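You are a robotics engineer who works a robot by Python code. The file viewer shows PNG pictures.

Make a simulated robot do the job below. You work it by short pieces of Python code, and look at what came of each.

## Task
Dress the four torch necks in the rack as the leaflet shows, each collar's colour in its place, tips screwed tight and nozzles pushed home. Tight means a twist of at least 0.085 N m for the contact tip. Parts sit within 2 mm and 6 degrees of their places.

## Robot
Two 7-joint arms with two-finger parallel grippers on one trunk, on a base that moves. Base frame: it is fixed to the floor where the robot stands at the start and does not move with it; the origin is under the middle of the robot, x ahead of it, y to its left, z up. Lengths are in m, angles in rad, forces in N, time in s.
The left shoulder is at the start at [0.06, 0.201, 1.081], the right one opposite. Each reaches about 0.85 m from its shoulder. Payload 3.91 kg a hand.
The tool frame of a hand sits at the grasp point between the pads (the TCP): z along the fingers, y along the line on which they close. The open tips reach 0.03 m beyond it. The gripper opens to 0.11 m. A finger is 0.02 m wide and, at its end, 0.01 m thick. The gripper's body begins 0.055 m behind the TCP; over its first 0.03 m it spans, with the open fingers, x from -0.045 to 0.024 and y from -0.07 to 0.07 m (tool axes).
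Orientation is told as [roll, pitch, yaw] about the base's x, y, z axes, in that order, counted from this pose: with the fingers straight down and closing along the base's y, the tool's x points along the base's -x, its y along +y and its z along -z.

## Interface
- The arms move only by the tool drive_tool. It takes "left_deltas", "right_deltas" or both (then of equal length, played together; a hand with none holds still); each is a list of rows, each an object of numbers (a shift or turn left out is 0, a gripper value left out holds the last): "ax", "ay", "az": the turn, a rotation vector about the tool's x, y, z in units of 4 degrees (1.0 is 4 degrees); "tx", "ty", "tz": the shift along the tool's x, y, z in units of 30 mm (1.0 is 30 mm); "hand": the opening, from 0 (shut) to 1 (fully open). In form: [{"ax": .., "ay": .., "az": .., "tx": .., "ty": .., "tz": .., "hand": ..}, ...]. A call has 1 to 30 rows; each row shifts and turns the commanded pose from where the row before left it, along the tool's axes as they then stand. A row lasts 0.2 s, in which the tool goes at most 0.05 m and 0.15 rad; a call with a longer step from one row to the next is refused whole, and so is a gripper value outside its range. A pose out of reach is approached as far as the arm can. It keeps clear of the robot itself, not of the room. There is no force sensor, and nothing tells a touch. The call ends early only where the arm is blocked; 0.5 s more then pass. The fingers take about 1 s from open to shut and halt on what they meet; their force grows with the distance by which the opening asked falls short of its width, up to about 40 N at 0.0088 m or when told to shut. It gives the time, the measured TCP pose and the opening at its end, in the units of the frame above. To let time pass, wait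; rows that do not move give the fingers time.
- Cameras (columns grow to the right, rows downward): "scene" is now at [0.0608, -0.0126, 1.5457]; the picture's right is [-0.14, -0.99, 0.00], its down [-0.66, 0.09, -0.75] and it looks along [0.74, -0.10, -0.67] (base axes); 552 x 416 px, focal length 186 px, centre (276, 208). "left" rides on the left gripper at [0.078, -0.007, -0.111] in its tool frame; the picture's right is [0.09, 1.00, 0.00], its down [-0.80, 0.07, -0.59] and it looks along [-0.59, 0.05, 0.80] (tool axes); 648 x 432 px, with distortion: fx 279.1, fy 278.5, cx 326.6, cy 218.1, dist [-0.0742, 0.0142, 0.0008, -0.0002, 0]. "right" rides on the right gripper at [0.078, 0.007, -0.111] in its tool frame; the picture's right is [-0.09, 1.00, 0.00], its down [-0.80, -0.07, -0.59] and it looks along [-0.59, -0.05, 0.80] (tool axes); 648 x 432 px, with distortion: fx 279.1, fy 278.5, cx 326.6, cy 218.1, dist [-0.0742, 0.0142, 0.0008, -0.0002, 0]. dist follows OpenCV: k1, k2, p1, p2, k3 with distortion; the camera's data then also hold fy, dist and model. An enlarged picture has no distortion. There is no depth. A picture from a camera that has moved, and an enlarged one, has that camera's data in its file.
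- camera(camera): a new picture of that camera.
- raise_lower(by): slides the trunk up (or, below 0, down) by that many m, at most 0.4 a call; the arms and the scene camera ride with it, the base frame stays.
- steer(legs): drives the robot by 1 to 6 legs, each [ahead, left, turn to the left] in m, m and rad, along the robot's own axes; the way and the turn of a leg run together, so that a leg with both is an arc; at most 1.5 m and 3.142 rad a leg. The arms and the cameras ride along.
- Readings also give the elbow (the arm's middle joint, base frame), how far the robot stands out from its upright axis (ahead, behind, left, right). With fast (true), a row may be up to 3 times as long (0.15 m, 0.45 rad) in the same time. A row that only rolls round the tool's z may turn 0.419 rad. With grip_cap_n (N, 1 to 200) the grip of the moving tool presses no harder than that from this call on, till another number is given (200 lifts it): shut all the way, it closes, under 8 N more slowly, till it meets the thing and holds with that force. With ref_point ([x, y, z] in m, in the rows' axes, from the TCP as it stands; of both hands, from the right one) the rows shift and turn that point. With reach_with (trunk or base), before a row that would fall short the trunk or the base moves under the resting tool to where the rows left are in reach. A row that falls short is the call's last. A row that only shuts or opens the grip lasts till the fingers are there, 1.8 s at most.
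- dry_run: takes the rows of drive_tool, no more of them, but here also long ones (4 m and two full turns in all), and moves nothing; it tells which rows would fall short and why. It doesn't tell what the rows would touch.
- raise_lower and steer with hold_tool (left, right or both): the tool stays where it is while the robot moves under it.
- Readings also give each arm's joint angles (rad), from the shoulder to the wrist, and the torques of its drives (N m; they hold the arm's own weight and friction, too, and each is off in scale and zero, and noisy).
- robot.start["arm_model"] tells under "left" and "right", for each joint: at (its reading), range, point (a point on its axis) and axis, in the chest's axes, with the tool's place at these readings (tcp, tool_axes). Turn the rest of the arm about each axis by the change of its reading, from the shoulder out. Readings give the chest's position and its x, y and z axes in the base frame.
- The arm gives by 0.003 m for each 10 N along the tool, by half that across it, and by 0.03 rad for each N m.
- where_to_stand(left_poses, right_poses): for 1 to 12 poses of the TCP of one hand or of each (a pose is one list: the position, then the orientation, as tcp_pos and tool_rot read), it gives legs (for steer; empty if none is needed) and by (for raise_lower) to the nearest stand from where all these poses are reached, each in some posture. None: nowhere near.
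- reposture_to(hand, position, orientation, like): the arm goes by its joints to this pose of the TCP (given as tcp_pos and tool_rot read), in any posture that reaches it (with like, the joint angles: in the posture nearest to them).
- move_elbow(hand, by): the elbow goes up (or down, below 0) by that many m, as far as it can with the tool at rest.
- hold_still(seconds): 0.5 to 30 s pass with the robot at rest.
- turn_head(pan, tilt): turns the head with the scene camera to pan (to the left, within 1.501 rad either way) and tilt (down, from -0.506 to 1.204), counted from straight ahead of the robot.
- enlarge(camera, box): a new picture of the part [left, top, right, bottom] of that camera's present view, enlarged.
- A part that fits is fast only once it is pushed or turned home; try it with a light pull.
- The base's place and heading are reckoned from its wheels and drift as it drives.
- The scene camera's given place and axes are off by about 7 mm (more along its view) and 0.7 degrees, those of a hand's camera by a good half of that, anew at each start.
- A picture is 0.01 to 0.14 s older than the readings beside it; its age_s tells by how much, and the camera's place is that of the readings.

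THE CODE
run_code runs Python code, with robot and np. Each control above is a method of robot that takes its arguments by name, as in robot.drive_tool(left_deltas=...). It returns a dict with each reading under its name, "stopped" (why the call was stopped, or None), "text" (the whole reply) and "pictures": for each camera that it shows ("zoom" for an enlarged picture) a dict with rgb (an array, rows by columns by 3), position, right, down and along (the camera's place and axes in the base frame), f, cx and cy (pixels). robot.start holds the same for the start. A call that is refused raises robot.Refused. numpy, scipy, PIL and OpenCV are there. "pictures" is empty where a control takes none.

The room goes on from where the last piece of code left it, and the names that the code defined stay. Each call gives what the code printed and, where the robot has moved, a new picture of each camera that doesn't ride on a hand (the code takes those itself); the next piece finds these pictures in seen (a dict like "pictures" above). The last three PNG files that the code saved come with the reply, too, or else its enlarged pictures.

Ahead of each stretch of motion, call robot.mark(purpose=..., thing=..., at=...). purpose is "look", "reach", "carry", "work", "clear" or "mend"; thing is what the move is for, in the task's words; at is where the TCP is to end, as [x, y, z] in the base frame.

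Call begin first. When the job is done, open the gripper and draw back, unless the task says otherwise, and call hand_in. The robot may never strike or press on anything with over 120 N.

Request:
begin()

```text
The code runs in /workdir/runs/start0.
time: 0.0
left_tcp_pos: [0.3519, 0.1377, 1.2485]
left_tool_rot: [0.001, 0.001, -0.001]
left_finger_gap: 0.11
left_joint angles: [-0.506, 0.101, 0.077, 1.494, -0.302, 1.738, 0.562]
left_joint torques: [-2.5, -5.44, 1.85, -6.66, 0.02, 0.01, -0.06]
left_elbow: [0.0901, 0.3003, 1.4031]
right_tcp_pos: [0.3437, -0.156, 1.2219]
right_tool_rot: [0.0, 0.001, -0.001]
right_finger_gap: 0.1098
right_joint angles: [-0.251, 0.044, 0.279, 1.62, -0.312, 1.658, 0.532]
right_joint torques: [-2.2, -4.86, 1.68, -5.56, 0.03, -0.02, 0.01]
right_elbow: [0.0747, -0.3144, 1.399]
trunk travel left (down, up): [-0.525, 0.065]
robot x, y, heading: [0.0003, -0.0009, 0.003]
stands out: [0.403, 0.287, 0.378, 0.39]
chest position: [0.0024, -0.0012, 1.0813]
chest axes: [[1.0, 0.0, -0.0011], [0.0, 1.0, 0.0001], [0.0011, -0.0001, 1.0]]
head pan, tilt: [-0.14, 0.726]
at 0 s; pictures: scene
```

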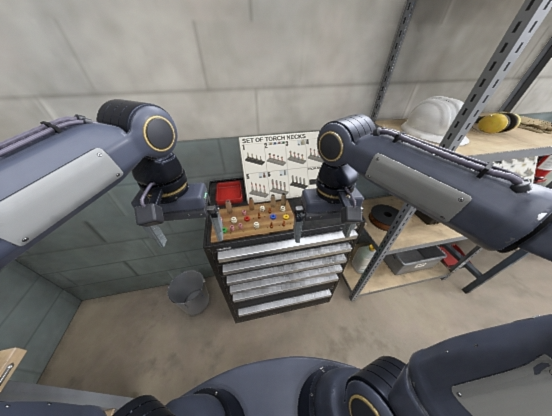

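```python
from PIL import Image
import json
print(robot.start.keys())
print(robot.start['arm_model'])
def sv(p,name):
    Image.fromarray(np.asarray(p['rgb']).astype(np.uint8)).save(name)
r=robot.enlarge(camera='scene',box=[232,125,332,205]); p=r['pictures']['zoom']; sv(p,'a.png'); print({k:v for k,v in p.items() if k!='rgb'}, p['rgb'].shape)
r=robot.enlarge(camera='scene',box=[205,180,305,255]); sv(r['pictures']['zoom'],'b.png')
print(r['text'])
```

```text
dict_keys(['stopped', 'text', 'time', 'left_tcp_pos', 'left_tool_rot', 'left_finger_gap', 'left_joint angles', 'left_joint torques', 'left_elbow', 'right_tcp_pos', 'right_tool_rot', 'right_finger_gap', 'right_joint angles', 'right_joint torques', 'right_elbow', 'trunk travel left (down, up)', 'robot x, y, heading', 'stands out', 'chest position', 'chest axes', 'head pan, tilt', 'pictures', 'arm_model'])
{'left': {'at': [-0.50597, 0.10071, 0.07697, 1.49453, -0.30229, 1.73748, 0.56147], 'range': [[-2.25147, 2.25147], [-1.46608, 2.05949], [-2.56563, 2.56563], [0.03491, 2.6529], [-2.86234, 2.86234], [-2.00713, 2.00713], [-3.00197, 3.00197]], 'point': [[0.059, 0.1463, -0.1509], [0.0588, 0.2015, 0.0003], [0.0676, 0.2314, 0.0967], [0.0882, 0.3013, 0.3219], [0.1715, 0.2489, 0.3385], [0.3486, 0.1375, 0.3739], [0.3487, 0.1375, 0.3039]], 'axis': [[-0.001, 0.343, 0.9394], [0.485, 0.8217, -0.2995], [-0.087, -0.2954, -0.9514], [0.5504, 0.7818, -0.2931], [-0.8346, 0.525, -0.1668], [0.5324, 0.8465, 0.0005], [-0.0011, 0.0001, 1.0]], 'slides': [False, False, False, False, False, False, False], 'tcp': [0.3488, 0.1375, 0.1689], 'tool_axes': [[-1.0, 0.0, -0.0011], [0.0, 1.0, -0.0001], [0.0011, -0.0001, -1.0]]}, 'right': {'at': [-0.25098, 0.04328, 0.27925, 1.62036, -0.31329, 1.65806, 0.53163], 'range': [[-2.25147, 2.25147], [-1.46608, 2.05949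], [-2.56563, 2.56563], [0.03491, 2.6529], [-2.86234, 2.86234], [-2.00713, 2.00713], [-3.00197, 3.00197]], 'point': [[0.059, -0.1462, -0.1509], [0.0588, -0.2013, 0.0003], [0.063, -0.2351, 0.0958], [0.0727, -0.3137, 0.3188], [0.1584, -0.2633, 0.3276], [0.3405, -0.1561, 0.3463], [0.3406, -0.1561, 0.2763]], 'axis': [[0.001, 0.3428, -0.9394], [-0.2487, 0.91, 0.3318], [0.041, -0.3324, 0.9423], [-0.5058, 0.8064, 0.3065], [0.8586, 0.505, 0.0882], [-0.507, 0.862, -0.0005], [0.0011, 0.0001, -1.0]], 'slides': [False, False, False, False, False, False, False], 'tcp': [0.3408, -0.1561, 0.1413], 'tool_axes': [[-1.0, 0.0, -0.0011], [0.0, 1.0, 0.0001], [0.0011, 0.0001, -1.0]]}}
{'position': array([ 0.0608, -0.0126,  1.5457]), 'right': array([-1.391e-01, -9.903e-01,  1.000e-04]), 'down': array([-0.6588,  0.0925, -0.7466]), 'along': array([ 0.7394, -0.1039, -0.6652]), 'f': 966.6, 'cx': 244.8, 'cy': 431.6, 'age_s': 0.027} (416, 552, 3)
5.52 times; it has an f, cx and cy of its own
at 0 s; pictures: a.png, b.png
```

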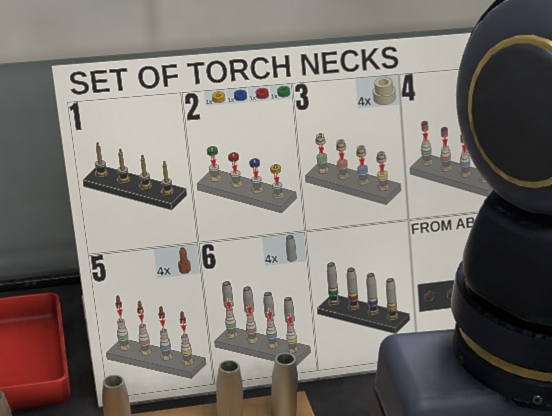

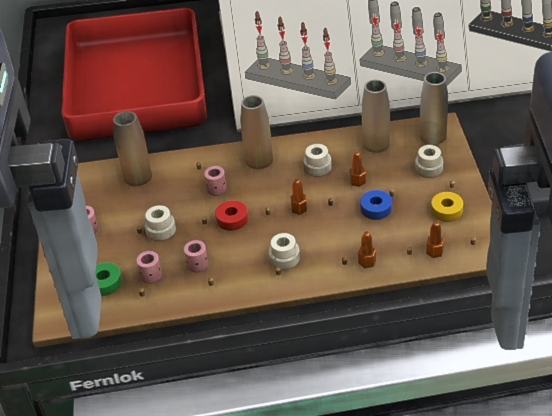

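```python
for c in ['left','right']:
    r=robot.camera(camera=c); p=r['pictures'][c]; sv(p,c+'.png'); print({k:v for k,v in p.items() if k!='rgb'}, p['rgb'].shape)
```

```text
{'position': array([0.273 , 0.1311, 1.3607]), 'right': array([-0.0886,  0.996 , -0.    ]), 'down': array([0.8015, 0.0713, 0.5938]), 'along': array([ 0.5915,  0.0525, -0.8047]), 'f': 279.1, 'cx': 326.6, 'cy': 218.1, 'fy': 278.5, 'dist': array([-0.0742,  0.0142,  0.0008, -0.0002,  0.    ]), 'model': 'radial', 'age_s': 0.041} (432, 648, 3)
{'position': array([ 0.2663, -0.1496,  1.3308]), 'right': array([8.840e-02, 9.961e-01, 8.000e-04]), 'down': array([ 0.802 , -0.0716,  0.593 ]), 'along': array([ 0.5907, -0.0517, -0.8053]), 'f': 279.1, 'cx': 326.6, 'cy': 218.1, 'fy': 278.5, 'dist': array([-0.0742,  0.0142,  0.0008, -0.0002,  0.    ]), 'model': 'radial', 'age_s': 0.039} (432, 648, 3)
at 0 s; pictures: left.png, right.png
```

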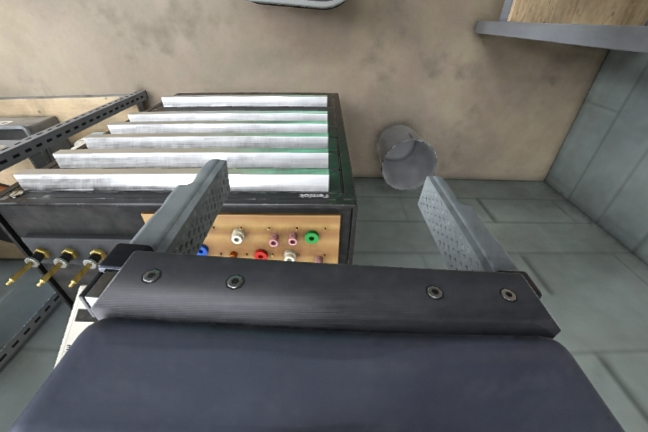

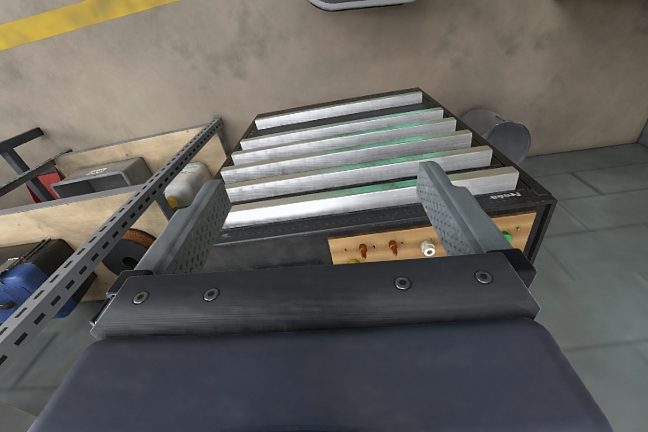

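```python
import cv2
from scipy.spatial.transform import Rotation as Rot
np.set_printoptions(precision=4,suppress=True,linewidth=150)
def ray(p,u,v):
    fx=p['f']; fy=p.get('fy',fx)
    if 'dist' in p and p['dist'] is not None:
        K=np.array([[fx,0,p['cx']],[0,fy,p['cy']],[0,0,1.]])
        x,y=cv2.undistortPoints(np.array([[[u,v]]],float),K,np.array(p['dist'],float))[0,0]
    else:
        x,y=(u-p['cx'])/fx,(v-p['cy'])/fy
    d=np.array(p['along'])+x*np.array(p['right'])+y*np.array(p['down'])
    return np.array(p['position'],float),d/np.linalg.norm(d)
def onz(p,u,v,z):
    o,d=ray(p,u,v); return o+d*(z-o[2])/d[2]
def tri(rays):
    A=np.zeros((3,3));b=np.zeros(3)
    for o,d in rays:
        M=np.eye(3)-np.outer(d,d);A+=M;b+=M@o
    X=np.linalg.solve(A,b)
    return X,[float(np.linalg.norm(np.cross(X-o,d))) for o,d in rays]
def proj(p,X):
    X=np.atleast_2d(X)-np.array(p['position'])
    z=X@np.array(p['along']);x=X@np.array(p['right'])/z;y=X@np.array(p['down'])/z
    if 'dist' in p and p['dist'] is not None:
        k1,k2,p1,p2,k3=p['dist'];r2=x*x+y*y;s=1+k1*r2+k2*r2**2+k3*r2**3
        x,y=x*s+2*p1*x*y+p2*(r2+2*x*x),y*s+p1*(r2+2*y*y)+2*p2*x*y
    return np.stack([p['f']*x+p['cx'],p.get('fy',p['f'])*y+p['cy']],1)
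def zoom(cam,box,name=None):
    p=robot.enlarge(camera=cam,box=[int(round(b)) for b in box])['pictures']['zoom']
    if name: sv(p,name)
    return p
S0=zoom('scene',[205,180,305,255])
L0=zoom('left',[200,180,350,280],'a.png')
L1=zoom('left',[0,220,135,310],'b.png')
R0=zoom('right',[320,180,530,320],'c.png')
```

```text
at 0 s; pictures: a.png, b.png, c.png
```

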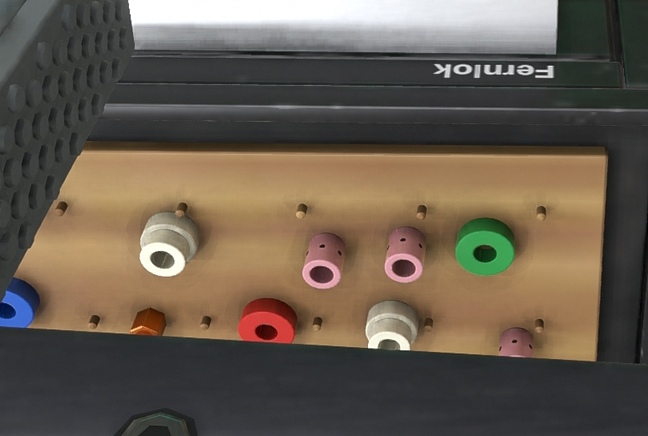

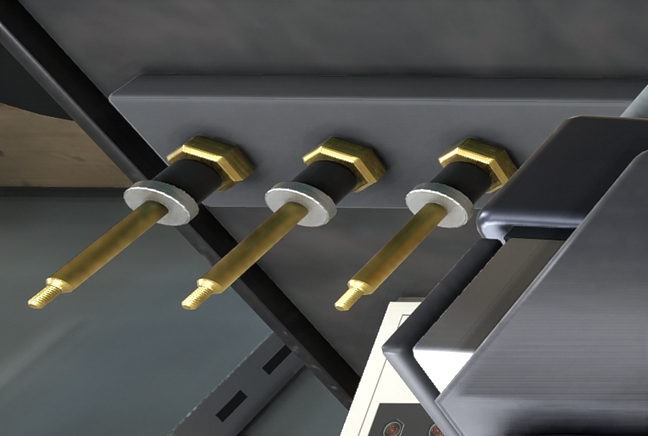

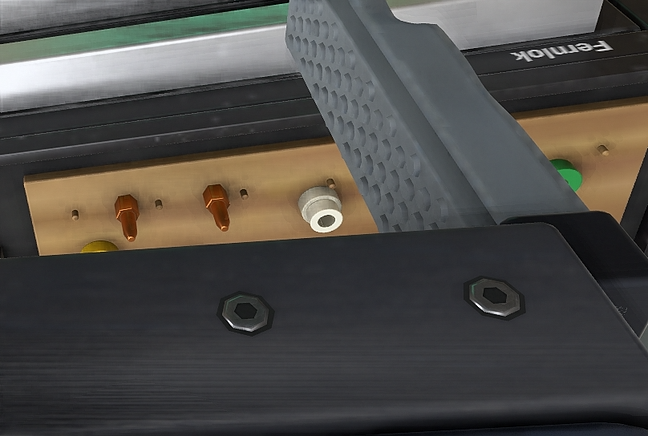

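```python
print('white top',tri([ray(S0,283,242),ray(L0,162,259),ray(R0,326,220)]))
print('green top',tri([ray(S0,105,274),ray(L0,484,253)]))
print('red top',tri([ray(S0,231,211),ray(L0,266,332)]))
print('pink top',tri([ray(S0,148,259),ray(L0,403,268)]))
print('pink top',tri([ray(S0,195,248),ray(L0,321,275)]))
print('board corner',tri([ray(S0,33,338),ray(L0,606,154)]))
print('tip top',tri([ray(S0,367,235),ray(R0,223,228)]))
print('tip top',tri([ray(S0,436,225),ray(R0,131,238)]))
for uv in [(36,302),(189,303),(342,305),(160,207),(300,207),(440,207),(110,95)]:
    print(uv,[onz(L1,*uv,z) for z in (0.9,0.95,1.0)])
```

```text
white top (array([ 0.6103, -0.0028,  0.9802]), [0.005672729229238027, 0.004070385385053703, 0.0019387526705266051])
green top (array([0.6262, 0.1339, 0.9453]), [0.0031222545132260724, 0.0031222545132260264])
red top (array([0.6725, 0.0345, 0.9567]), [0.004118246084420633, 0.004118246084420619])
pink top (array([0.6237, 0.0984, 0.9609]), [0.0038318514703039887, 0.00383185147030398])
pink top (array([0.6289, 0.0624, 0.9629]), [0.004115579669227321, 0.004115579669227163])
board corner (array([0.5724, 0.1838, 0.9391]), [0.001333104169372405, 0.0013331041693722726])
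tip top (array([ 0.5817, -0.0673,  1.0066]), [0.003676364952394325, 0.0036763649523944976])
tip top (array([ 0.577 , -0.1174,  1.0146]), [0.0035911948784078974, 0.0035911948784077634])
(36, 302) [array([ 0.9138, -0.6964,  0.9   ]), array([ 0.8443, -0.6066,  0.95  ]), array([ 0.7747, -0.5168,  1.    ])]
(189, 303) [array([ 0.9064, -0.6024,  0.9   ]), array([ 0.8377, -0.5228,  0.95  ]), array([ 0.7689, -0.4432,  1.    ])]
(342, 305) [array([ 0.9   , -0.5088,  0.9   ]), array([ 0.832 , -0.4393,  0.95  ]), array([ 0.7639, -0.3699,  1.    ])]
(160, 207) [array([ 0.8184, -0.5707,  0.9   ]), array([ 0.7592, -0.4946,  0.95  ]), array([ 0.7   , -0.4184,  1.    ])]
(300, 207) [array([ 0.8112, -0.4903,  0.9   ]), array([ 0.7528, -0.4229,  0.95  ]), array([ 0.6944, -0.3554,  1.    ])]
(440, 207) [array([ 0.8041, -0.4099,  0.9   ]), array([ 0.7464, -0.3512,  0.95  ]), array([ 0.6888, -0.2925,  1.    ])]
(110, 95) [array([ 0.7311, -0.5476,  0.9   ]), array([ 0.6813, -0.4739,  0.95  ]), array([ 0.6316, -0.4002,  1.    ])]
at 0 s; pictures: none, as the robot has not moved
```

```python
R00=np.diag([-1.,1,-1])
def rpy2R(r): return Rot.from_euler('xyz',r).as_matrix()@R00
def R2rpy(R): return Rot.from_matrix(R@R00.T).as_euler('xyz')
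def Ryaw(y,p=0,r=0): return rpy2R([r,p,y])
SC=robot.start['pictures']['scene']
for n,uv in dict(leafBL=(237,130),boardFL=(33,338),boardBR=(459,113),yellow=(447,204),blue=(375,202),red=(231,212),green=(105,275)).items():
    print(n,onz(S0,*uv,0.93),onz(S0,*uv,0.95))
for n,uv in dict(shelfFrontFoot=(353,299)).items(): print(n,onz(SC,*uv,0.0))
S1=zoom('scene',[300,130,420,250],'a.png')
S2=zoom('scene',[232,128,324,197],'b.png')
S3=zoom('scene',[150,60,500,330],'c.png')
```

```text
leafBL [0.8005 0.0286 0.93  ] [0.7765 0.0273 0.95  ]
boardFL [0.5785 0.1872 0.93  ] [0.5617 0.1807 0.95  ]
boardBR [ 0.7964 -0.1801  0.93  ] [ 0.7725 -0.1746  0.95  ]
yellow [ 0.6769 -0.1468  0.93  ] [ 0.6569 -0.1425  0.95  ]
blue [ 0.6879 -0.0861  0.93  ] [ 0.6675 -0.0837  0.95  ]
red [0.6928 0.0366 0.93  ] [0.6723 0.035  0.95  ]
green [0.6352 0.1378 0.93  ] [0.6165 0.1329 0.95  ]
shelfFrontFoot [ 0.5997 -0.7157 -0.    ]
at 0 s; pictures: a.png, b.png, c.png
```

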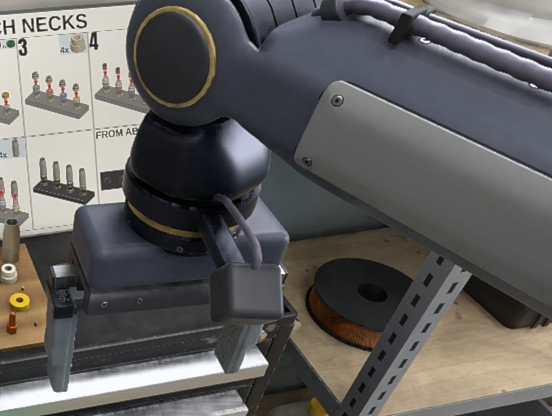

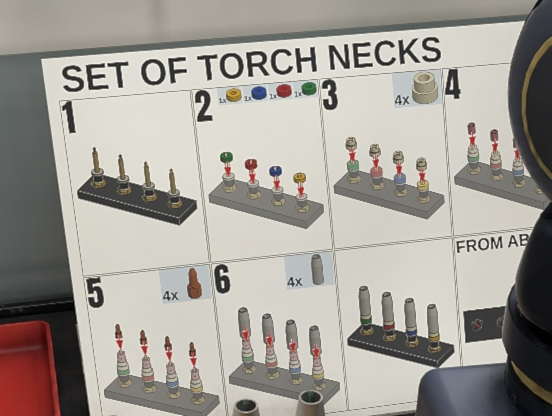

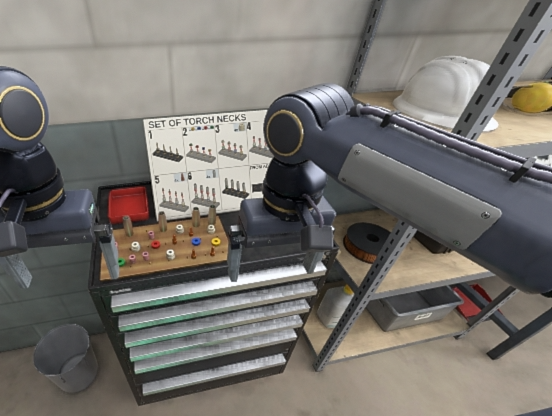

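```python
from scipy.spatial.transform import Slerp
from scipy.interpolate import CubicSpline, PchipInterpolator
ST={'p':np.array(robot.start['right_tcp_pos'],float),'R':rpy2R(robot.start['right_tool_rot']),'g':0.11}
LAST={'r':robot.start}
LOG=[]
def meas(r=None):
    r=r or LAST['r']; return np.array(r['right_tcp_pos'],float),rpy2R(r['right_tool_rot'])
def rows_from(poses,p0=None,R0_=None):
    p=ST['p'].copy() if p0 is None else p0; R=ST['R'].copy() if R0_ is None else R0_
    rows=[]
    for (q,Q,g) in poses:
        t=R.T@(q-p)/0.03; a=np.degrees(Rot.from_matrix(R.T@Q).as_rotvec())/4
        row=dict(tx=float(t[0]),ty=float(t[1]),tz=float(t[2]),ax=float(a[0]),ay=float(a[1]),az=float(a[2]))
        if g is not None: row['hand']=float(np.clip(g/0.11,0,1))
        rows.append(row); p,R=q,Q
    return rows
def play(poses,verbose=True,**kw):
    for i in range(0,len(poses),30):
        ch=poses[i:i+30]
        r=robot.drive_tool(right_deltas=rows_from(ch),**kw)
        ST['p'],ST['R']=np.array(ch[-1][0],float),ch[-1][1].copy()
        gs=[c[2] for c in ch if c[2] is not None]
        if gs: ST['g']=gs[-1]
        LAST['r']=r; LOG.append(r)
        if r['stopped']:
            print('STOPPED',r['stopped'],r['text']); break
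    if verbose: status()
    return r
def status():
    r=LAST['r']; p,R=meas()
    print('t',r['time'],'tcp',p,'rpy',np.array(r['right_tool_rot']),'gap',r['right_finger_gap'],'err mm',np.round((p-ST['p'])*1e3,1),'rot err',np.round(Rot.from_matrix(R@ST['R'].T).as_rotvec(),3))
    print('   q',r['right_joint angles'],'tau',r['right_joint torques'],'elbow',r['right_elbow'],'chest',r['chest position'])
def path(way,yaw=None,g=None,vmax=0.04,wmax=0.13,acc=0.014,blend=0.03,tilt=(0,0),gspan=(0.1,0.8),yspan=(0.0,1.0)):
    # way: points after the present commanded one; corners are rounded; yaw/opening change on the way
    P=[ST['p'].copy()]+[np.array(w,float) for w in way]
    pts=[P[0]]
    for i in range(1,len(P)-1):
        a,b,c=P[i-1],P[i],P[i+1]
        la,lc=np.linalg.norm(b-a),np.linalg.norm(c-b)
        ra=min(blend,la*(0.5 if i>1 else 0.7)); rc=min(blend,lc*(0.5 if i<len(P)-2 else 0.7))
        s=b+(a-b)/la*ra; e=b+(c-b)/lc*rc
        for t in np.linspace(0,1,12): pts.append((1-t)**2*s+2*t*(1-t)*b+t*t*e)
    pts.append(P[-1]); pts=np.array(pts)
    s=np.r_[0,np.cumsum(np.linalg.norm(np.diff(pts,axis=0),axis=1))]; L=s[-1]
    r0=R2rpy(ST['R']); y0=ST.get('yaw',r0[2]); y1=y0 if yaw is None else yaw
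    r1=np.array([tilt[0],tilt[1],y1]); r0=np.array([r0[0],r0[1],y0])
    ang=np.linalg.norm(r1-r0)
    n=int(np.ceil(max(L/vmax+vmax/acc if L>vmax*vmax/acc else 2*np.sqrt(L/acc),1.5*ang/wmax/(yspan[1]-yspan[0]),1)))
    while True:
        na=min(n/2,max(vmax/acc,1)); tt=np.arange(1,n+1,dtype=float); v=1/(n-na)
        u=np.where(tt<na,0.5*v*tt**2/na,np.where(tt>n-na,1-0.5*v*(n-tt)**2/na,v*(tt-na/2)))
        sm=lambda x,sp:(lambda w:w*w*(3-2*w))(np.clip((x-sp[0])/(sp[1]-sp[0]),0,1))
        w=sm(tt/n,yspan)
        if np.max(np.diff(np.r_[0,u]))*L<0.048 and np.max(np.diff(np.r_[0,w]))*ang<0.145: break
        n+=1
    out=[]; g0=ST['g']
    for k in range(n):
        q=np.array([np.interp(u[k]*L,s,pts[:,j]) for j in range(3)]) if L>0 else P[0]
        gg=None if g is None else g0+(g-g0)*float(sm(tt[k]/n,gspan))
        out.append((q,rpy2R(r0+(r1-r0)*w[k]),gg))
    ST['yaw_next']=y1
    return out
def go(way,verbose=True,kw={},**k):
    ps=path(way,**k); r=play(ps,verbose=verbose,**kw); ST['yaw']=ST['yaw_next']; return r
PIC={}
def snap(name,cam='right',box=None,save=None):
    if box is None: p=robot.camera(camera=cam)['pictures'][cam]
    else: p=zoom(cam,box)
    p=dict(p); p['tcp'],p['R']=meas(); p['gap']=LAST['r']['right_finger_gap']; PIC[name]=p
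    if save: sv(p,save)
    return p
ps=path([(0.63,-0.15,1.16)],yaw=0,g=None)
print(len(ps)); print(robot.dry_run(right_deltas=rows_from(ps))['text'])
robot.mark(purpose='reach',thing='yellow collar',at=[0.63,-0.15,1.16])
go([(0.63,-0.15,1.16)],yaw=0)
snap('A',save='a.png')
```

```text
11
every row is in reach
t 2.9 tcp [ 0.6312 -0.1518  1.1592] rpy [ 0.     0.001 -0.001] gap 0.1098 err mm [ 1.2 -1.8 -0.8] rot err [ 0.     0.001 -0.001]
   q [-0.218, 0.984, 0.154, 0.386, -0.482, 1.859, 0.19] tau [-6.67, -17.18, 0.72, -4.9, 0.05, -0.11, 0.03] elbow [0.337, -0.2069, 1.2784] chest [0.0023, -0.0006, 1.0803]
at 3 s; pictures: scene, a.png
```

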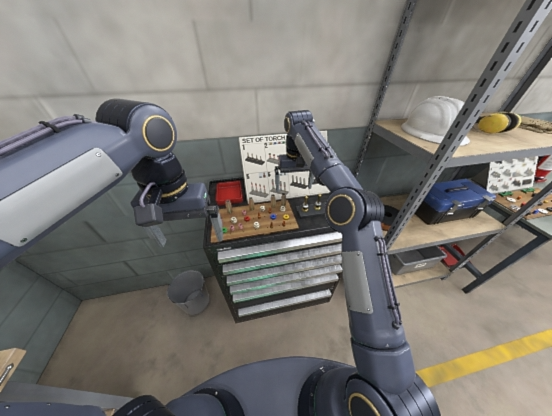

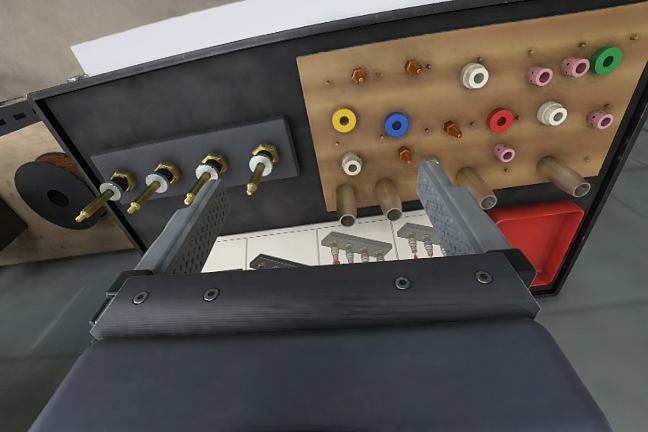

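```python
print(LAST['r']['stands out'])
S4=zoom('scene',[262,140,354,232],'a.png')
S5=zoom('scene',[285,165,345,225],'b.png')
snap('A_leaf',box=[190,200,400,340],save='c.png')
for uv in [(237,322),(330,303)]: print('cart foot',onz(SC,*uv,0.0),onz(SC,*uv,0.1))
R_=robot.start
pr=dict(PIC['A'])
for uv in [(70,45),(240,0),(27,93),(440,8)]: print(uv,onz(pr,*uv,0.92),onz(pr,*uv,0.87))
p0=dict(position=np.array([ 0.2663, -0.1496,  1.3308]),right=np.array([8.840e-02, 9.961e-01, 8.000e-04]),down=np.array([ 0.802 , -0.0716,  0.593 ]),along=np.array([ 0.5907, -0.0517, -0.8053]),f=279.1,fy=278.5,cx=326.6,cy=218.1,dist=pr['dist'])
print('base front',[onz(p0,360,10,z) for z in (0.0,0.15,0.3)])
print('lowest drawer',[onz(p0,340,105,z) for z in (0.0,0.15,0.3)])
poses=[[0.62,0.14,0.97,0,0,0],[0.75,0.11,1.08,0,0,0],[0.70,-0.42,1.17,0,0,0],[0.70,-0.42,1.0,0,0,0],[0.76,-0.15,1.1,0,0,0]]
print(robot.where_to_stand(right_poses=poses))
```

```text
[0.676, 0.287, 0.379, 0.287]
cart foot [0.5626 0.2084 0.    ] [0.5301 0.1941 0.1   ]
cart foot [ 0.5959 -0.521   0.    ] [ 0.5612 -0.4881  0.1   ]
(70, 45) [ 0.5426 -0.435   0.92  ] [ 0.541  -0.4763  0.87  ]
(240, 0) [ 0.5264 -0.2319  0.92  ] [ 0.5225 -0.2442  0.87  ]
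(27, 93) [ 0.5839 -0.5228  0.92  ] [ 0.5883 -0.5766  0.87  ]
(440, 8) [ 0.5502 -0.0273  0.92  ] [ 0.5498 -0.0104  0.87  ]
base front [array([ 0.2408, -0.0145,  0.    ]), array([ 0.2437, -0.0297,  0.15  ]), array([ 0.2466, -0.0449,  0.3   ])]
lowest drawer [array([ 0.6023, -0.1163,  0.    ]), array([ 0.5644, -0.1201,  0.15  ]), array([ 0.5265, -0.1238,  0.3   ])]
{'stopped': None, 'text': 'legs: [[0.225, 0.0, 0.0], [0.0, 0.0, 0.524]]\nby: 0.0', 'legs': [[0.225, 0.0, 0.0], [0.0, 0.0, 0.524]], 'by': 0.0, 'pictures': {}}
at 3 s; pictures: scene, a.png, b.png, c.png
```

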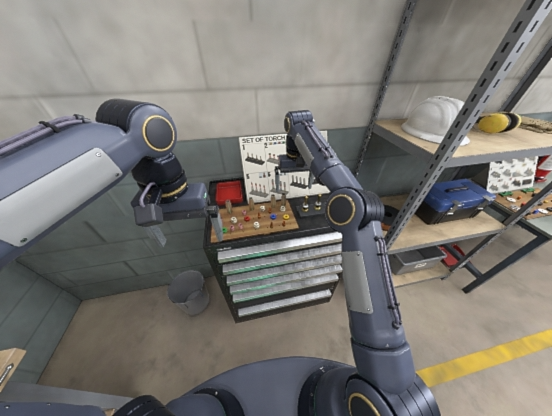

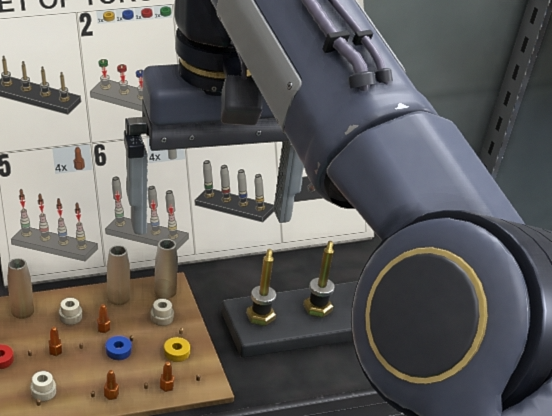

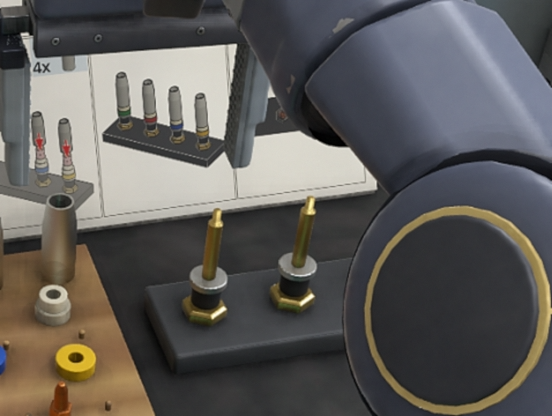

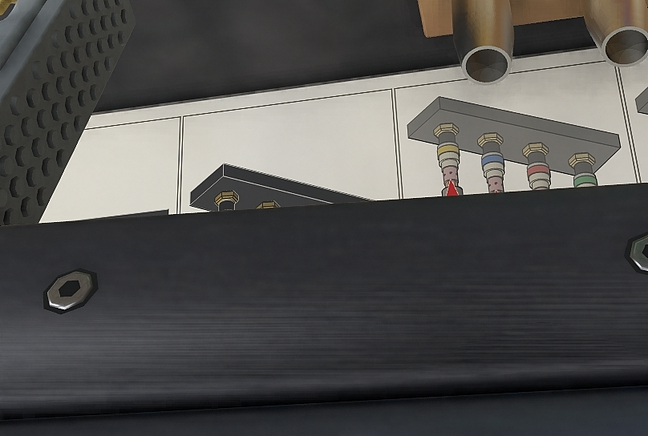

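```python
pl=dict(position=np.array([0.273 , 0.1311, 1.3607]),right=np.array([-0.0886,  0.996 , 0.    ]),down=np.array([0.8015, 0.0713, 0.5938]),along=np.array([ 0.5915,  0.0525, -0.8047]),f=279.1,fy=278.5,cx=326.6,cy=218.1,dist=pr['dist'])
print(tri([ray(SC,26,349),ray(pl,509,21)]))
print([onz(pl,476,33,z) for z in (0,0.4,0.8)])
snap('A1',box=[310,40,490,160],save='a.png')
snap('A2',box=[468,25,648,145],save='b.png')
snap('A3',box=[60,100,310,250],save='c.png')
snap('A4',box=[310,125,490,245]);snap('A5',box=[440,110,620,230])
```

```text
(array([0.2136, 0.2623, 1.2215]), [0.06837584854803723, 0.06837584854803705])
[array([0.2494, 0.7607, 0.    ]), array([0.2564, 0.5756, 0.4   ]), array([0.2633, 0.3905, 0.8   ])]
at 3 s; pictures: a.png, b.png, c.png
```

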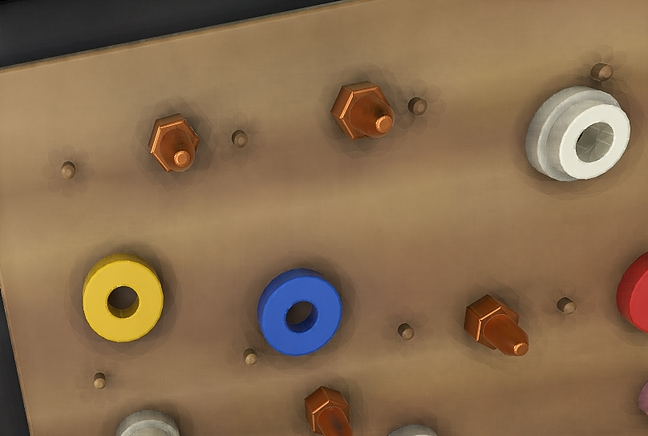

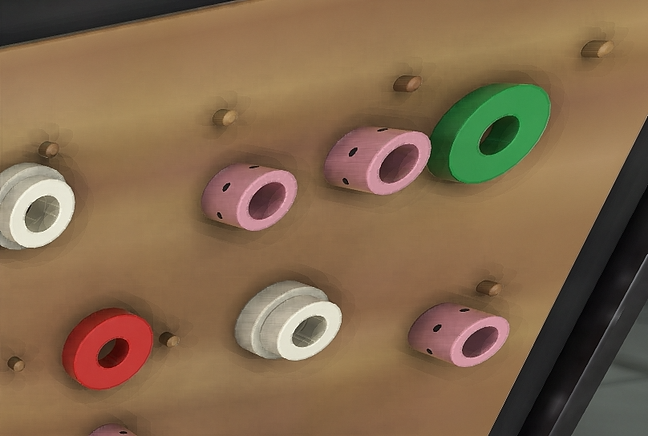

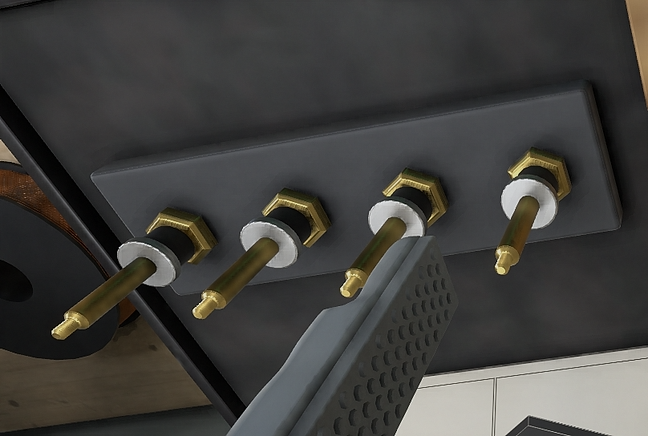

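```python
robot.mark(purpose='reach',thing='yellow collar',at=[0.63,-0.15,1.16])
r=robot.steer(legs=[[0.195,0.03,0.3]],hold_tool='right')
LAST['r']=r; print(r['text'])
snap('B',save='a.png')
```

```text
time: 7.5
left_tcp_pos: [0.4911, 0.2896, 1.2481]
left_tool_rot: [0.0, 0.001, 0.292]
left_finger_gap: 0.11
left_joint angles: [-0.506, 0.101, 0.077, 1.494, -0.302, 1.738, 0.56]
left_joint torques: [-2.26, -5.16, 1.67, -7.02, 0.01, 0.03, -0.07]
left_elbow: [0.19, 0.3711, 1.4043]
right_tcp_pos: [0.6338, -0.155, 1.159]
right_tool_rot: [0.005, -0.001, -0.002]
right_finger_gap: 0.1098
right_joint angles: [0.115, -0.033, 0.031, 1.689, -0.347, 1.457, 0.246]
right_joint torques: [-2.17, -5.43, 2.26, -5.58, 0.0, 0.02, 0.06]
right_elbow: [0.33, -0.2283, 1.3986]
trunk travel left (down, up): [-0.525, 0.065]
robot x, y, heading: [0.1924, 0.0568, 0.296]
stands out: [0.409, 0.287, 0.378, 0.402]
chest position: [0.1937, 0.0583, 1.0809]
chest axes: [[0.9575, 0.2884, -0.0013], [-0.2884, 0.9575, 0.0004], [0.0013, 0.0, 1.0]]
head pan, tilt: [-0.14, 0.726]
at 7 s; pictures: scene, a.png
```

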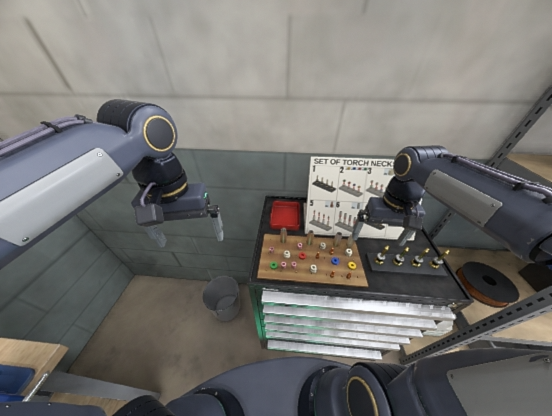

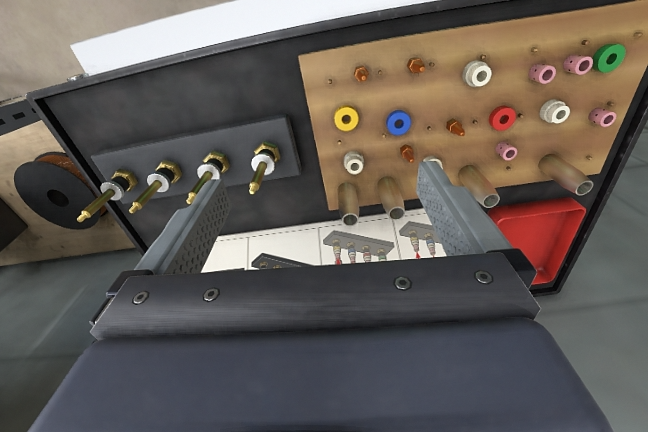

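```python
ST['p'],ST['R']=meas(); ST['yaw']=LAST['r']['right_tool_rot'][2]
snap('SB1',cam='scene',box=[252,222,344,291],save='a.png')
snap('SB2',cam='scene',box=[300,222,392,291])
snap('SB3',cam='scene',box=[362,222,454,291],save='b.png')
snap('SB4',cam='scene',box=[300,150,420,240],save='c.png')
snap('B1',box=[310,40,490,160])
snap('B2',box=[468,25,648,145])
snap('B3',box=[60,100,310,250])
snap('B4',box=[310,125,490,245]);snap('B5',box=[440,110,620,230])
snap('B6',box=[190,130,298,202]);snap('B7',box=[70,160,178,232])
snap('BfL',box=[160,165,268,237]);snap('BfR',box=[400,145,508,217])
```

```text
at 7 s; pictures: a.png, b.png, c.png
```

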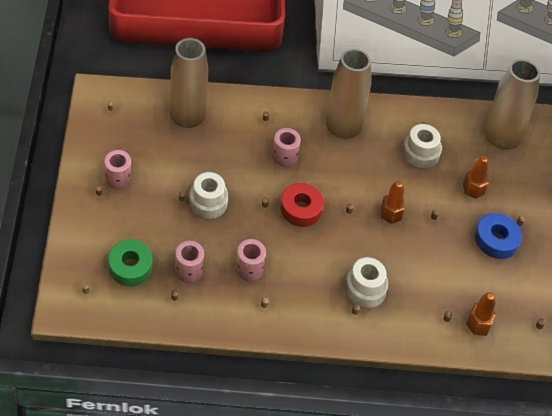

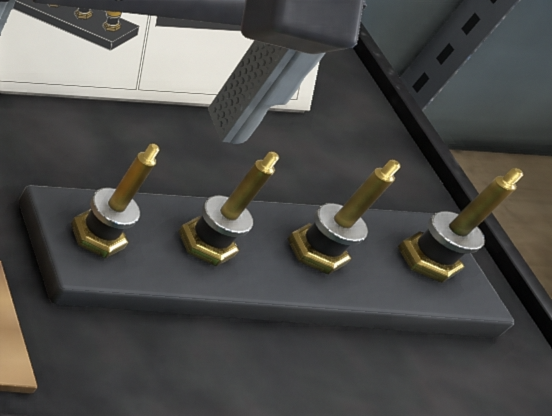

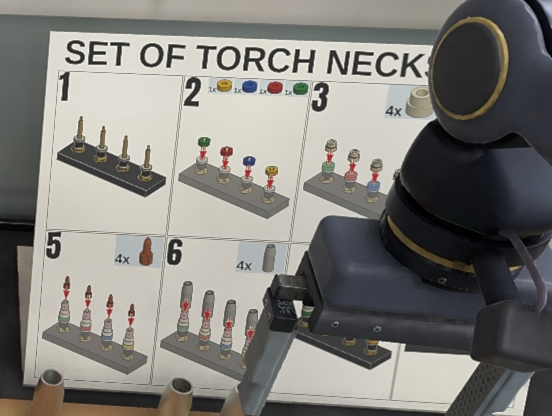

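```python
def mosaic(names,fn,cols=2):
    ims=[np.asarray(PIC[n]['rgb'] if isinstance(n,str) else n).astype(np.uint8) for n in names]
    H=max(i.shape[0] for i in ims);W=max(i.shape[1] for i in ims)
    rows=(len(ims)+cols-1)//cols
    M=np.zeros((rows*H,cols*W,3),np.uint8)
    for k,i in enumerate(ims): M[(k//cols)*H:(k//cols)*H+i.shape[0],(k%cols)*W:(k%cols)*W+i.shape[1]]=i
    Image.fromarray(M).save(fn)
mosaic(['B6','B7','BfL','BfR'],'a.png')
mosaic(['B1','B2','B4','B5'],'b.png')
mosaic(['SB1','SB2','SB3','B3'],'c.png')
for n in ['B','B1','B6']:
    p=PIC[n]; print({k:v for k,v in p.items() if k!='rgb'}); print(p['R'].T@(p['position']-p['tcp']),p['R'].T@p['along'])
```

```text
{'position': array([ 0.5558, -0.1494,  1.2683]), 'right': array([0.0915, 0.9958, 0.0036]), 'down': array([ 0.7989, -0.0756,  0.5968]), 'along': array([ 0.5945, -0.0517, -0.8025]), 'f': 279.1, 'cx': 326.6, 'cy': 218.1, 'fy': 278.5, 'dist': array([-0.0742,  0.0142,  0.0008, -0.0002,  0.    ]), 'model': 'radial', 'age_s': 0.02, 'tcp': array([ 0.6338, -0.155 ,  1.159 ]), 'R': array([[-1.   ,  0.002,  0.001],
       [ 0.002,  1.   ,  0.005],
       [-0.001,  0.005, -1.   ]]), 'gap': 0.1098}
[ 0.0779  0.006  -0.1093] [-0.5938 -0.0545  0.8028]
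{'position': array([ 0.5558, -0.1494,  1.2683]), 'right': array([0.0915, 0.9958, 0.0036]), 'down': array([ 0.7989, -0.0756,  0.5968]), 'along': array([ 0.5945, -0.0517, -0.8025]), 'f': 934.0, 'cx': 63.5, 'cy': 631.7, 'age_s': 0.02, 'tcp': array([ 0.6338, -0.155 ,  1.159 ]), 'R': array([[-1.   ,  0.002,  0.001],
       [ 0.002,  1.   ,  0.005],
       [-0.001,  0.005, -1.   ]]), 'gap': 0.1098}
[ 0.0779  0.006  -0.1093] [-0.5938 -0.0545  0.8028]
{'position': array([ 0.5558, -0.1494,  1.2683]), 'right': array([0.0915, 0.9958, 0.0036]), 'down': array([ 0.7989, -0.0756,  0.5968]), 'along': array([ 0.5945, -0.0517, -0.8025]), 'f': 1623.8, 'cx': 814.7, 'cy': 528.7, 'age_s': 0.02, 'tcp': array([ 0.6338, -0.155 ,  1.159 ]), 'R': array([[-1.   ,  0.002,  0.001],
       [ 0.002,  1.   ,  0.005],
       [-0.001,  0.005, -1.   ]]), 'gap': 0.1098}
[ 0.0779  0.006  -0.1093] [-0.5938 -0.0545  0.8028]
at 7 s; pictures: a.png, b.png, c.png
```

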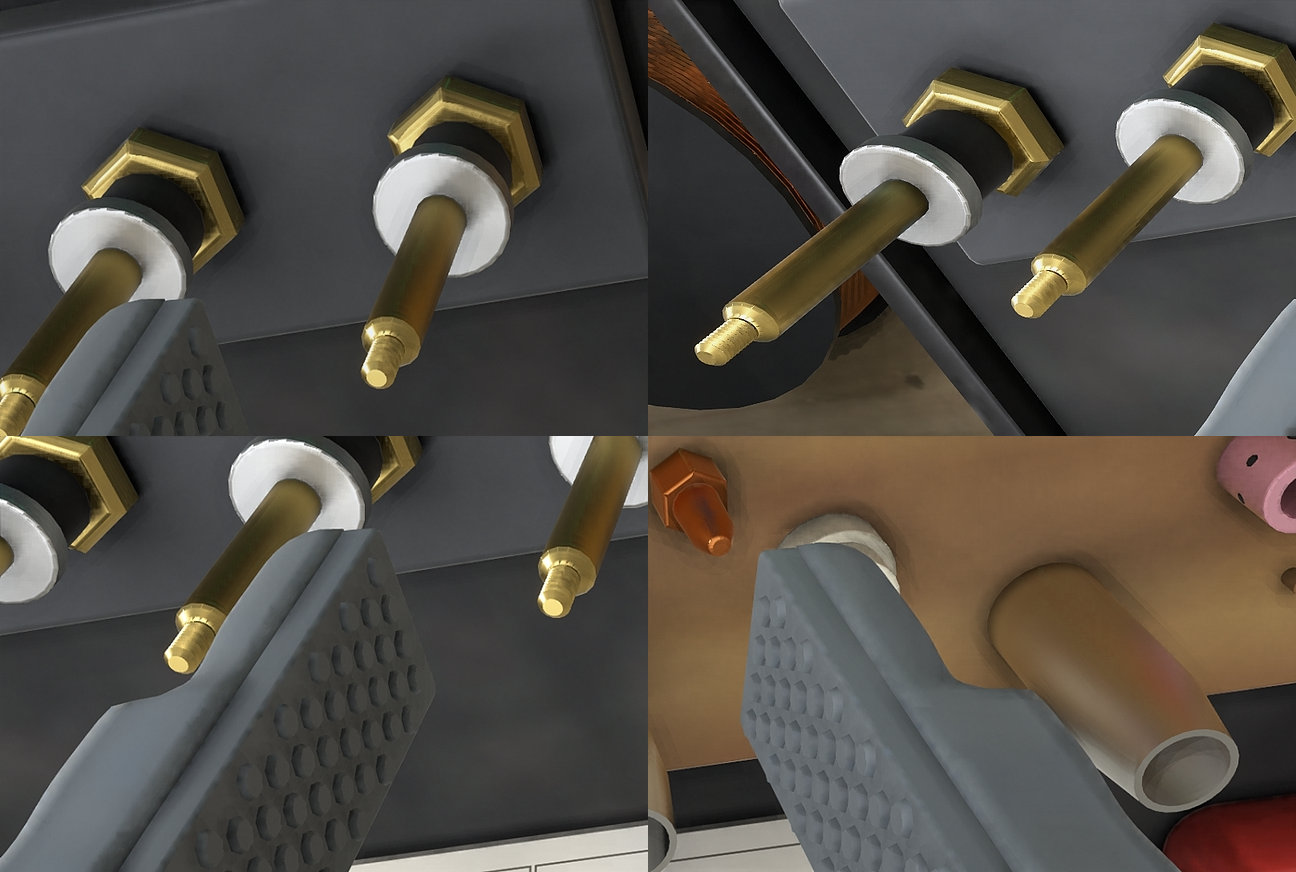

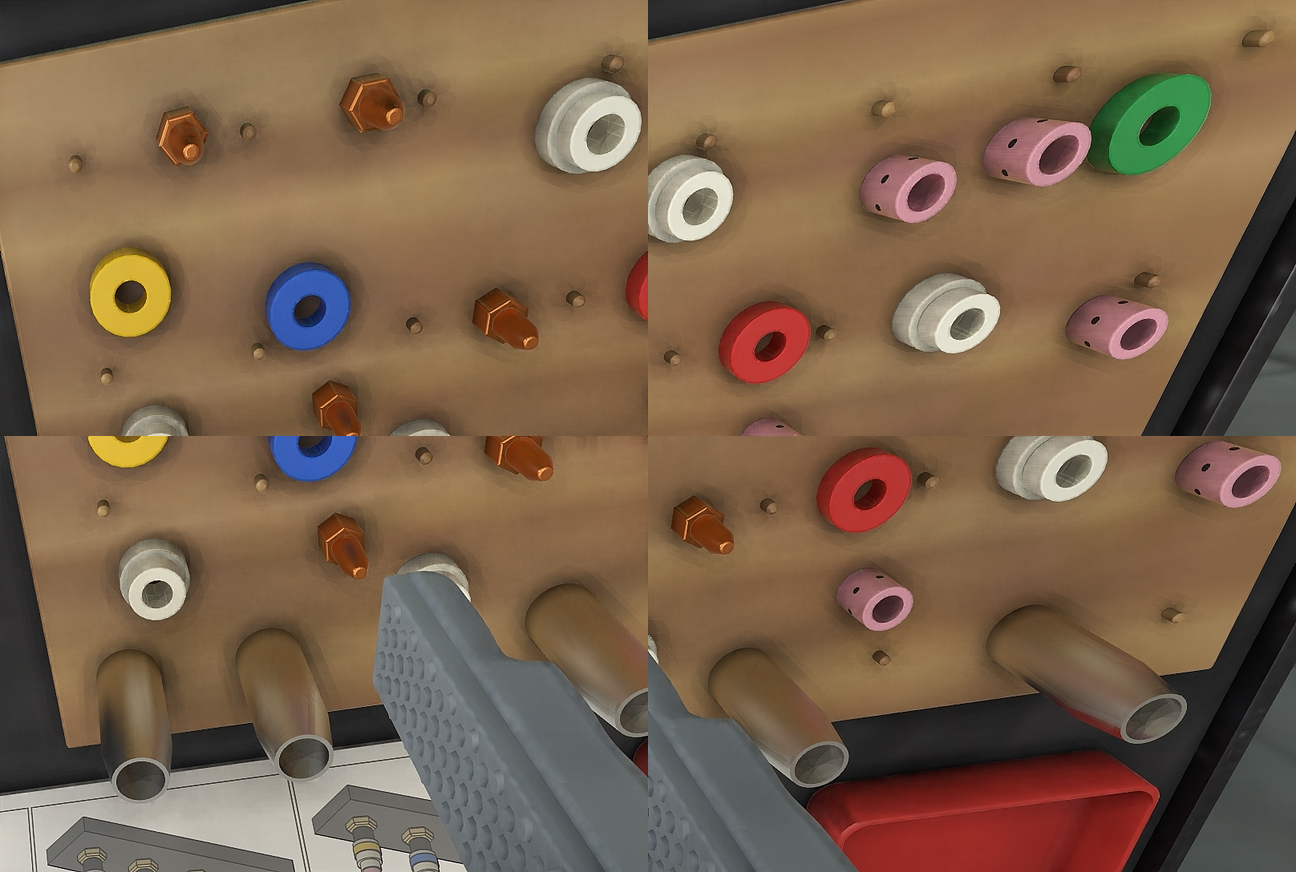

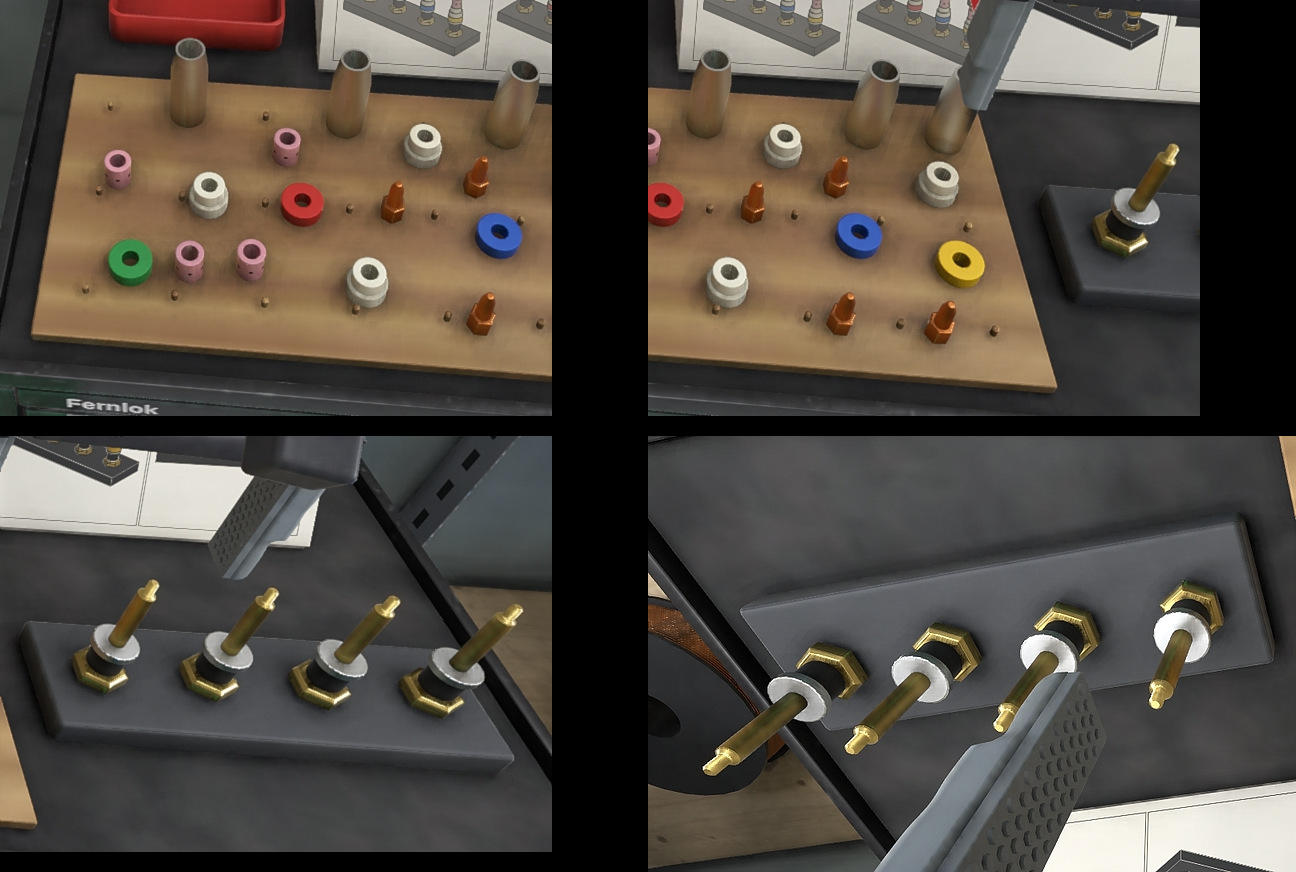

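```python
from scipy.ndimage import map_coordinates, gaussian_filter, gaussian_filter1d
from scipy.optimize import least_squares
def smooth_img(p,s=0.8):
    if '_s' not in p: p['_s']=gaussian_filter(np.asarray(p['rgb'],float),(s,s,0))
    return p['_s']
def samp(p,uv):
    im=smooth_img(p)
    return np.stack([map_coordinates(im[...,c],[uv[:,1],uv[:,0]],order=1,mode='nearest') for c in range(3)],-1)
def fit_circle(p,X,r,arc=(0,360),win=(1.5e-3,0.7e-3,0.4e-3),n=72,fixr=False,pol=0,ex=np.array([1.,0,0]),ey=np.array([0,1.,0]),mask=None):
    X=np.array(X,float); H,W=p['rgb'].shape[:2]
    arcs=arc if isinstance(arc,list) else [arc]
    th=np.radians(np.concatenate([np.linspace(a,b,max(4,int(n*(b-a)/360)),endpoint=False) for a,b in arcs]))
    D=np.outer(np.cos(th),ex)+np.outer(np.sin(th),ey); c=np.zeros(2)
    for w in win:
        s=np.linspace(-w,w,41)
        C=X+c[0]*ex+c[1]*ey
        P=C+D[:,None,:]*(r+s)[None,:,None]
        uv=proj(p,P.reshape(-1,3)); ok=((uv[:,0]>1)&(uv[:,0]<W-2)&(uv[:,1]>1)&(uv[:,1]<H-2)).reshape(len(th),-1).all(1)
        col=samp(p,uv).reshape(len(th),-1,3)
        g=np.gradient(col,axis=1); m=np.linalg.norm(g,axis=2)
        if pol: m=m*(np.sign(g.sum(2))==pol)
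        m=m*np.exp(-0.5*(s/w)**2)[None]
        k=m.argmax(1); ok&=(k>0)&(k<40); k=np.clip(k,1,39); i=np.arange(len(th))
        a,b,cc=m[i,k-1],m[i,k],m[i,k+1]; den=a-2*b+cc; den[den==0]=-1
        so=s[k]+(s[1]-s[0])*np.clip(0.5*(a-cc)/den,-1,1)
        E=c+np.stack([np.cos(th),np.sin(th)],1)*(r+so)[:,None]
        if mask is not None: ok&=mask(proj(p,X+np.outer(E[:,0],ex)+np.outer(E[:,1],ey)))
        if ok.sum()<6: return None
        E=E[ok]; wt=np.sqrt(np.minimum(b[ok]/max(np.median(b[ok]),1e-6),1))
        f=lambda x:wt*(np.linalg.norm(E-x[:2],axis=1)-(r if fixr else x[2]))*1e3
        so_=least_squares(f,[c[0],c[1],r],loss='cauchy',f_scale=max(0.06,w*1e3/8),x_scale=1e-3)
        c=so_.x[:2]; r=r if fixr else so_.x[2]
    res=np.abs(so_.fun)
    return dict(X=X+c[0]*ex+c[1]*ey,r=r,med=float(np.median(res)),n=int(ok.sum()),E=X+np.outer(E[:,0],ex)+np.outer(E[:,1],ey))
def circ(X,r,n=60):
    t=np.linspace(0,2*np.pi,n); return np.array(X)+r*np.stack([np.cos(t),np.sin(t),0*t],1)
def overlay(p,curves,col=(0,255,255),dots=False,im=None):
    im=np.ascontiguousarray(np.asarray(p['rgb']).astype(np.uint8)).copy() if im is None else im
    for c in curves:
        uv=proj(p,c)
        if np.abs(uv).max()>5000: continue
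        if dots or len(uv)==1:
            for q in uv: cv2.circle(im,tuple(int(v) for v in np.round(q*16)),16,col,-1,cv2.LINE_AA,4)
        else: cv2.polylines(im,[np.round(uv*16).astype(np.int32)],False,col,1,cv2.LINE_AA,4)
    return im
CL={'green':[('SB1',130,258),('B2',512,125)],'red':[('SB1',302,200),('B2',122,346)],'blue':[('SB1',499,232),('B1',308,310)],'yellow':[('SB2',313,260),('B1',130,295)],
'pA':[('SB1',190,250),('B2',412,155)],'pB':[('SB1',251,248),('B2',278,192)],'pC':[('SB1',118,158),('B2',491,332)],'pD':[('SB1',287,136),('B5',241,172)],
'w1':[('SB1',209,183),('B2',318,324)],'w2':[('SB1',369,268),('B1',606,133)],'w4':[('SB2',292,173),('B4',157,158)],
'z1':[('SB1',190,48),('B5',505,282)],'z2':[('SB1',355,60),('B5',173,328)],'z3':[('SB1',523,71),('B4',304,321)],
't1':[('SB1',398,184),('B1',528,341)],'t2':[('SB1',484,160),('B4',359,136)],'t3':[('SB1',490,296),('B1',393,116)],'t4':[('SB2',301,305),('B1',190,156)],
'f1':[('SB3',115,206),('B3',534,201)],'f2':[('SB3',228,215),('B3',400,222)],'f3':[('SB3',343,223),('B3',273,243)],'f4':[('SB3',457,231),('B3',149,263)],
's1':[('SB3',153,148),('B3',508,267)],'s2':[('SB3',272,156),('B3',353,289)],'s3':[('SB3',393,164),('B3',204,311)],'s4':[('SB3',516,173),('B3',62,333)]}
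M0={}
for k,v in CL.items():
    X,e=tri([ray(PIC[n],u,w) for n,u,w in v]); M0[k]=X
    print(k,X,np.round(e[0]*1e3,1))
```

```text
green [0.6015 0.1258 0.9732] 3.9
red [0.6549 0.0299 0.9754] 4.3
blue [ 0.6511 -0.0842  0.975 ] 5.2
yellow [ 0.6417 -0.1397  0.974 ] 5.7
pA [0.6051 0.0916 0.9838] 3.7
pB [0.6115 0.0574 0.9836] 3.5
pC [0.6597 0.142  0.9846] 2.6
pD [0.6908 0.0413 0.987 ] 3.2
w1 [0.6515 0.0855 0.9838] 3.3
w2 [ 0.6086 -0.0084  0.9847] 3.9
w4 [ 0.6911 -0.1325  0.9877] 4.9
z1 [0.7153 0.1054 1.0294] 2.6
z2 [0.7196 0.0052 1.0323] 3.6
z3 [ 0.7235 -0.0934  1.0359] 4.0
t1 [ 0.6593 -0.0237  0.9971] 4.3
t2 [ 0.6827 -0.0736  1.0005] 5.1
t3 [ 0.5965 -0.0705  0.9944] 5.4
t4 [ 0.6017 -0.123   0.9903] 5.9
f1 [ 0.6729 -0.2311  1.0019] 6.3
f2 [ 0.69   -0.305   0.9802] 6.0
f3 [ 0.7095 -0.3878  0.9569] 4.7
f4 [ 0.7173 -0.4604  0.9529] 2.0
s1 [ 0.6719 -0.2302  1.0578] 6.4
s2 [ 0.7019 -0.3156  1.0214] 5.5
s3 [ 0.7187 -0.3985  1.0053] 2.3
s4 [ 0.7182 -0.4617  1.0129] 0.2
at 7 s; pictures: none, as the robot has not moved
```

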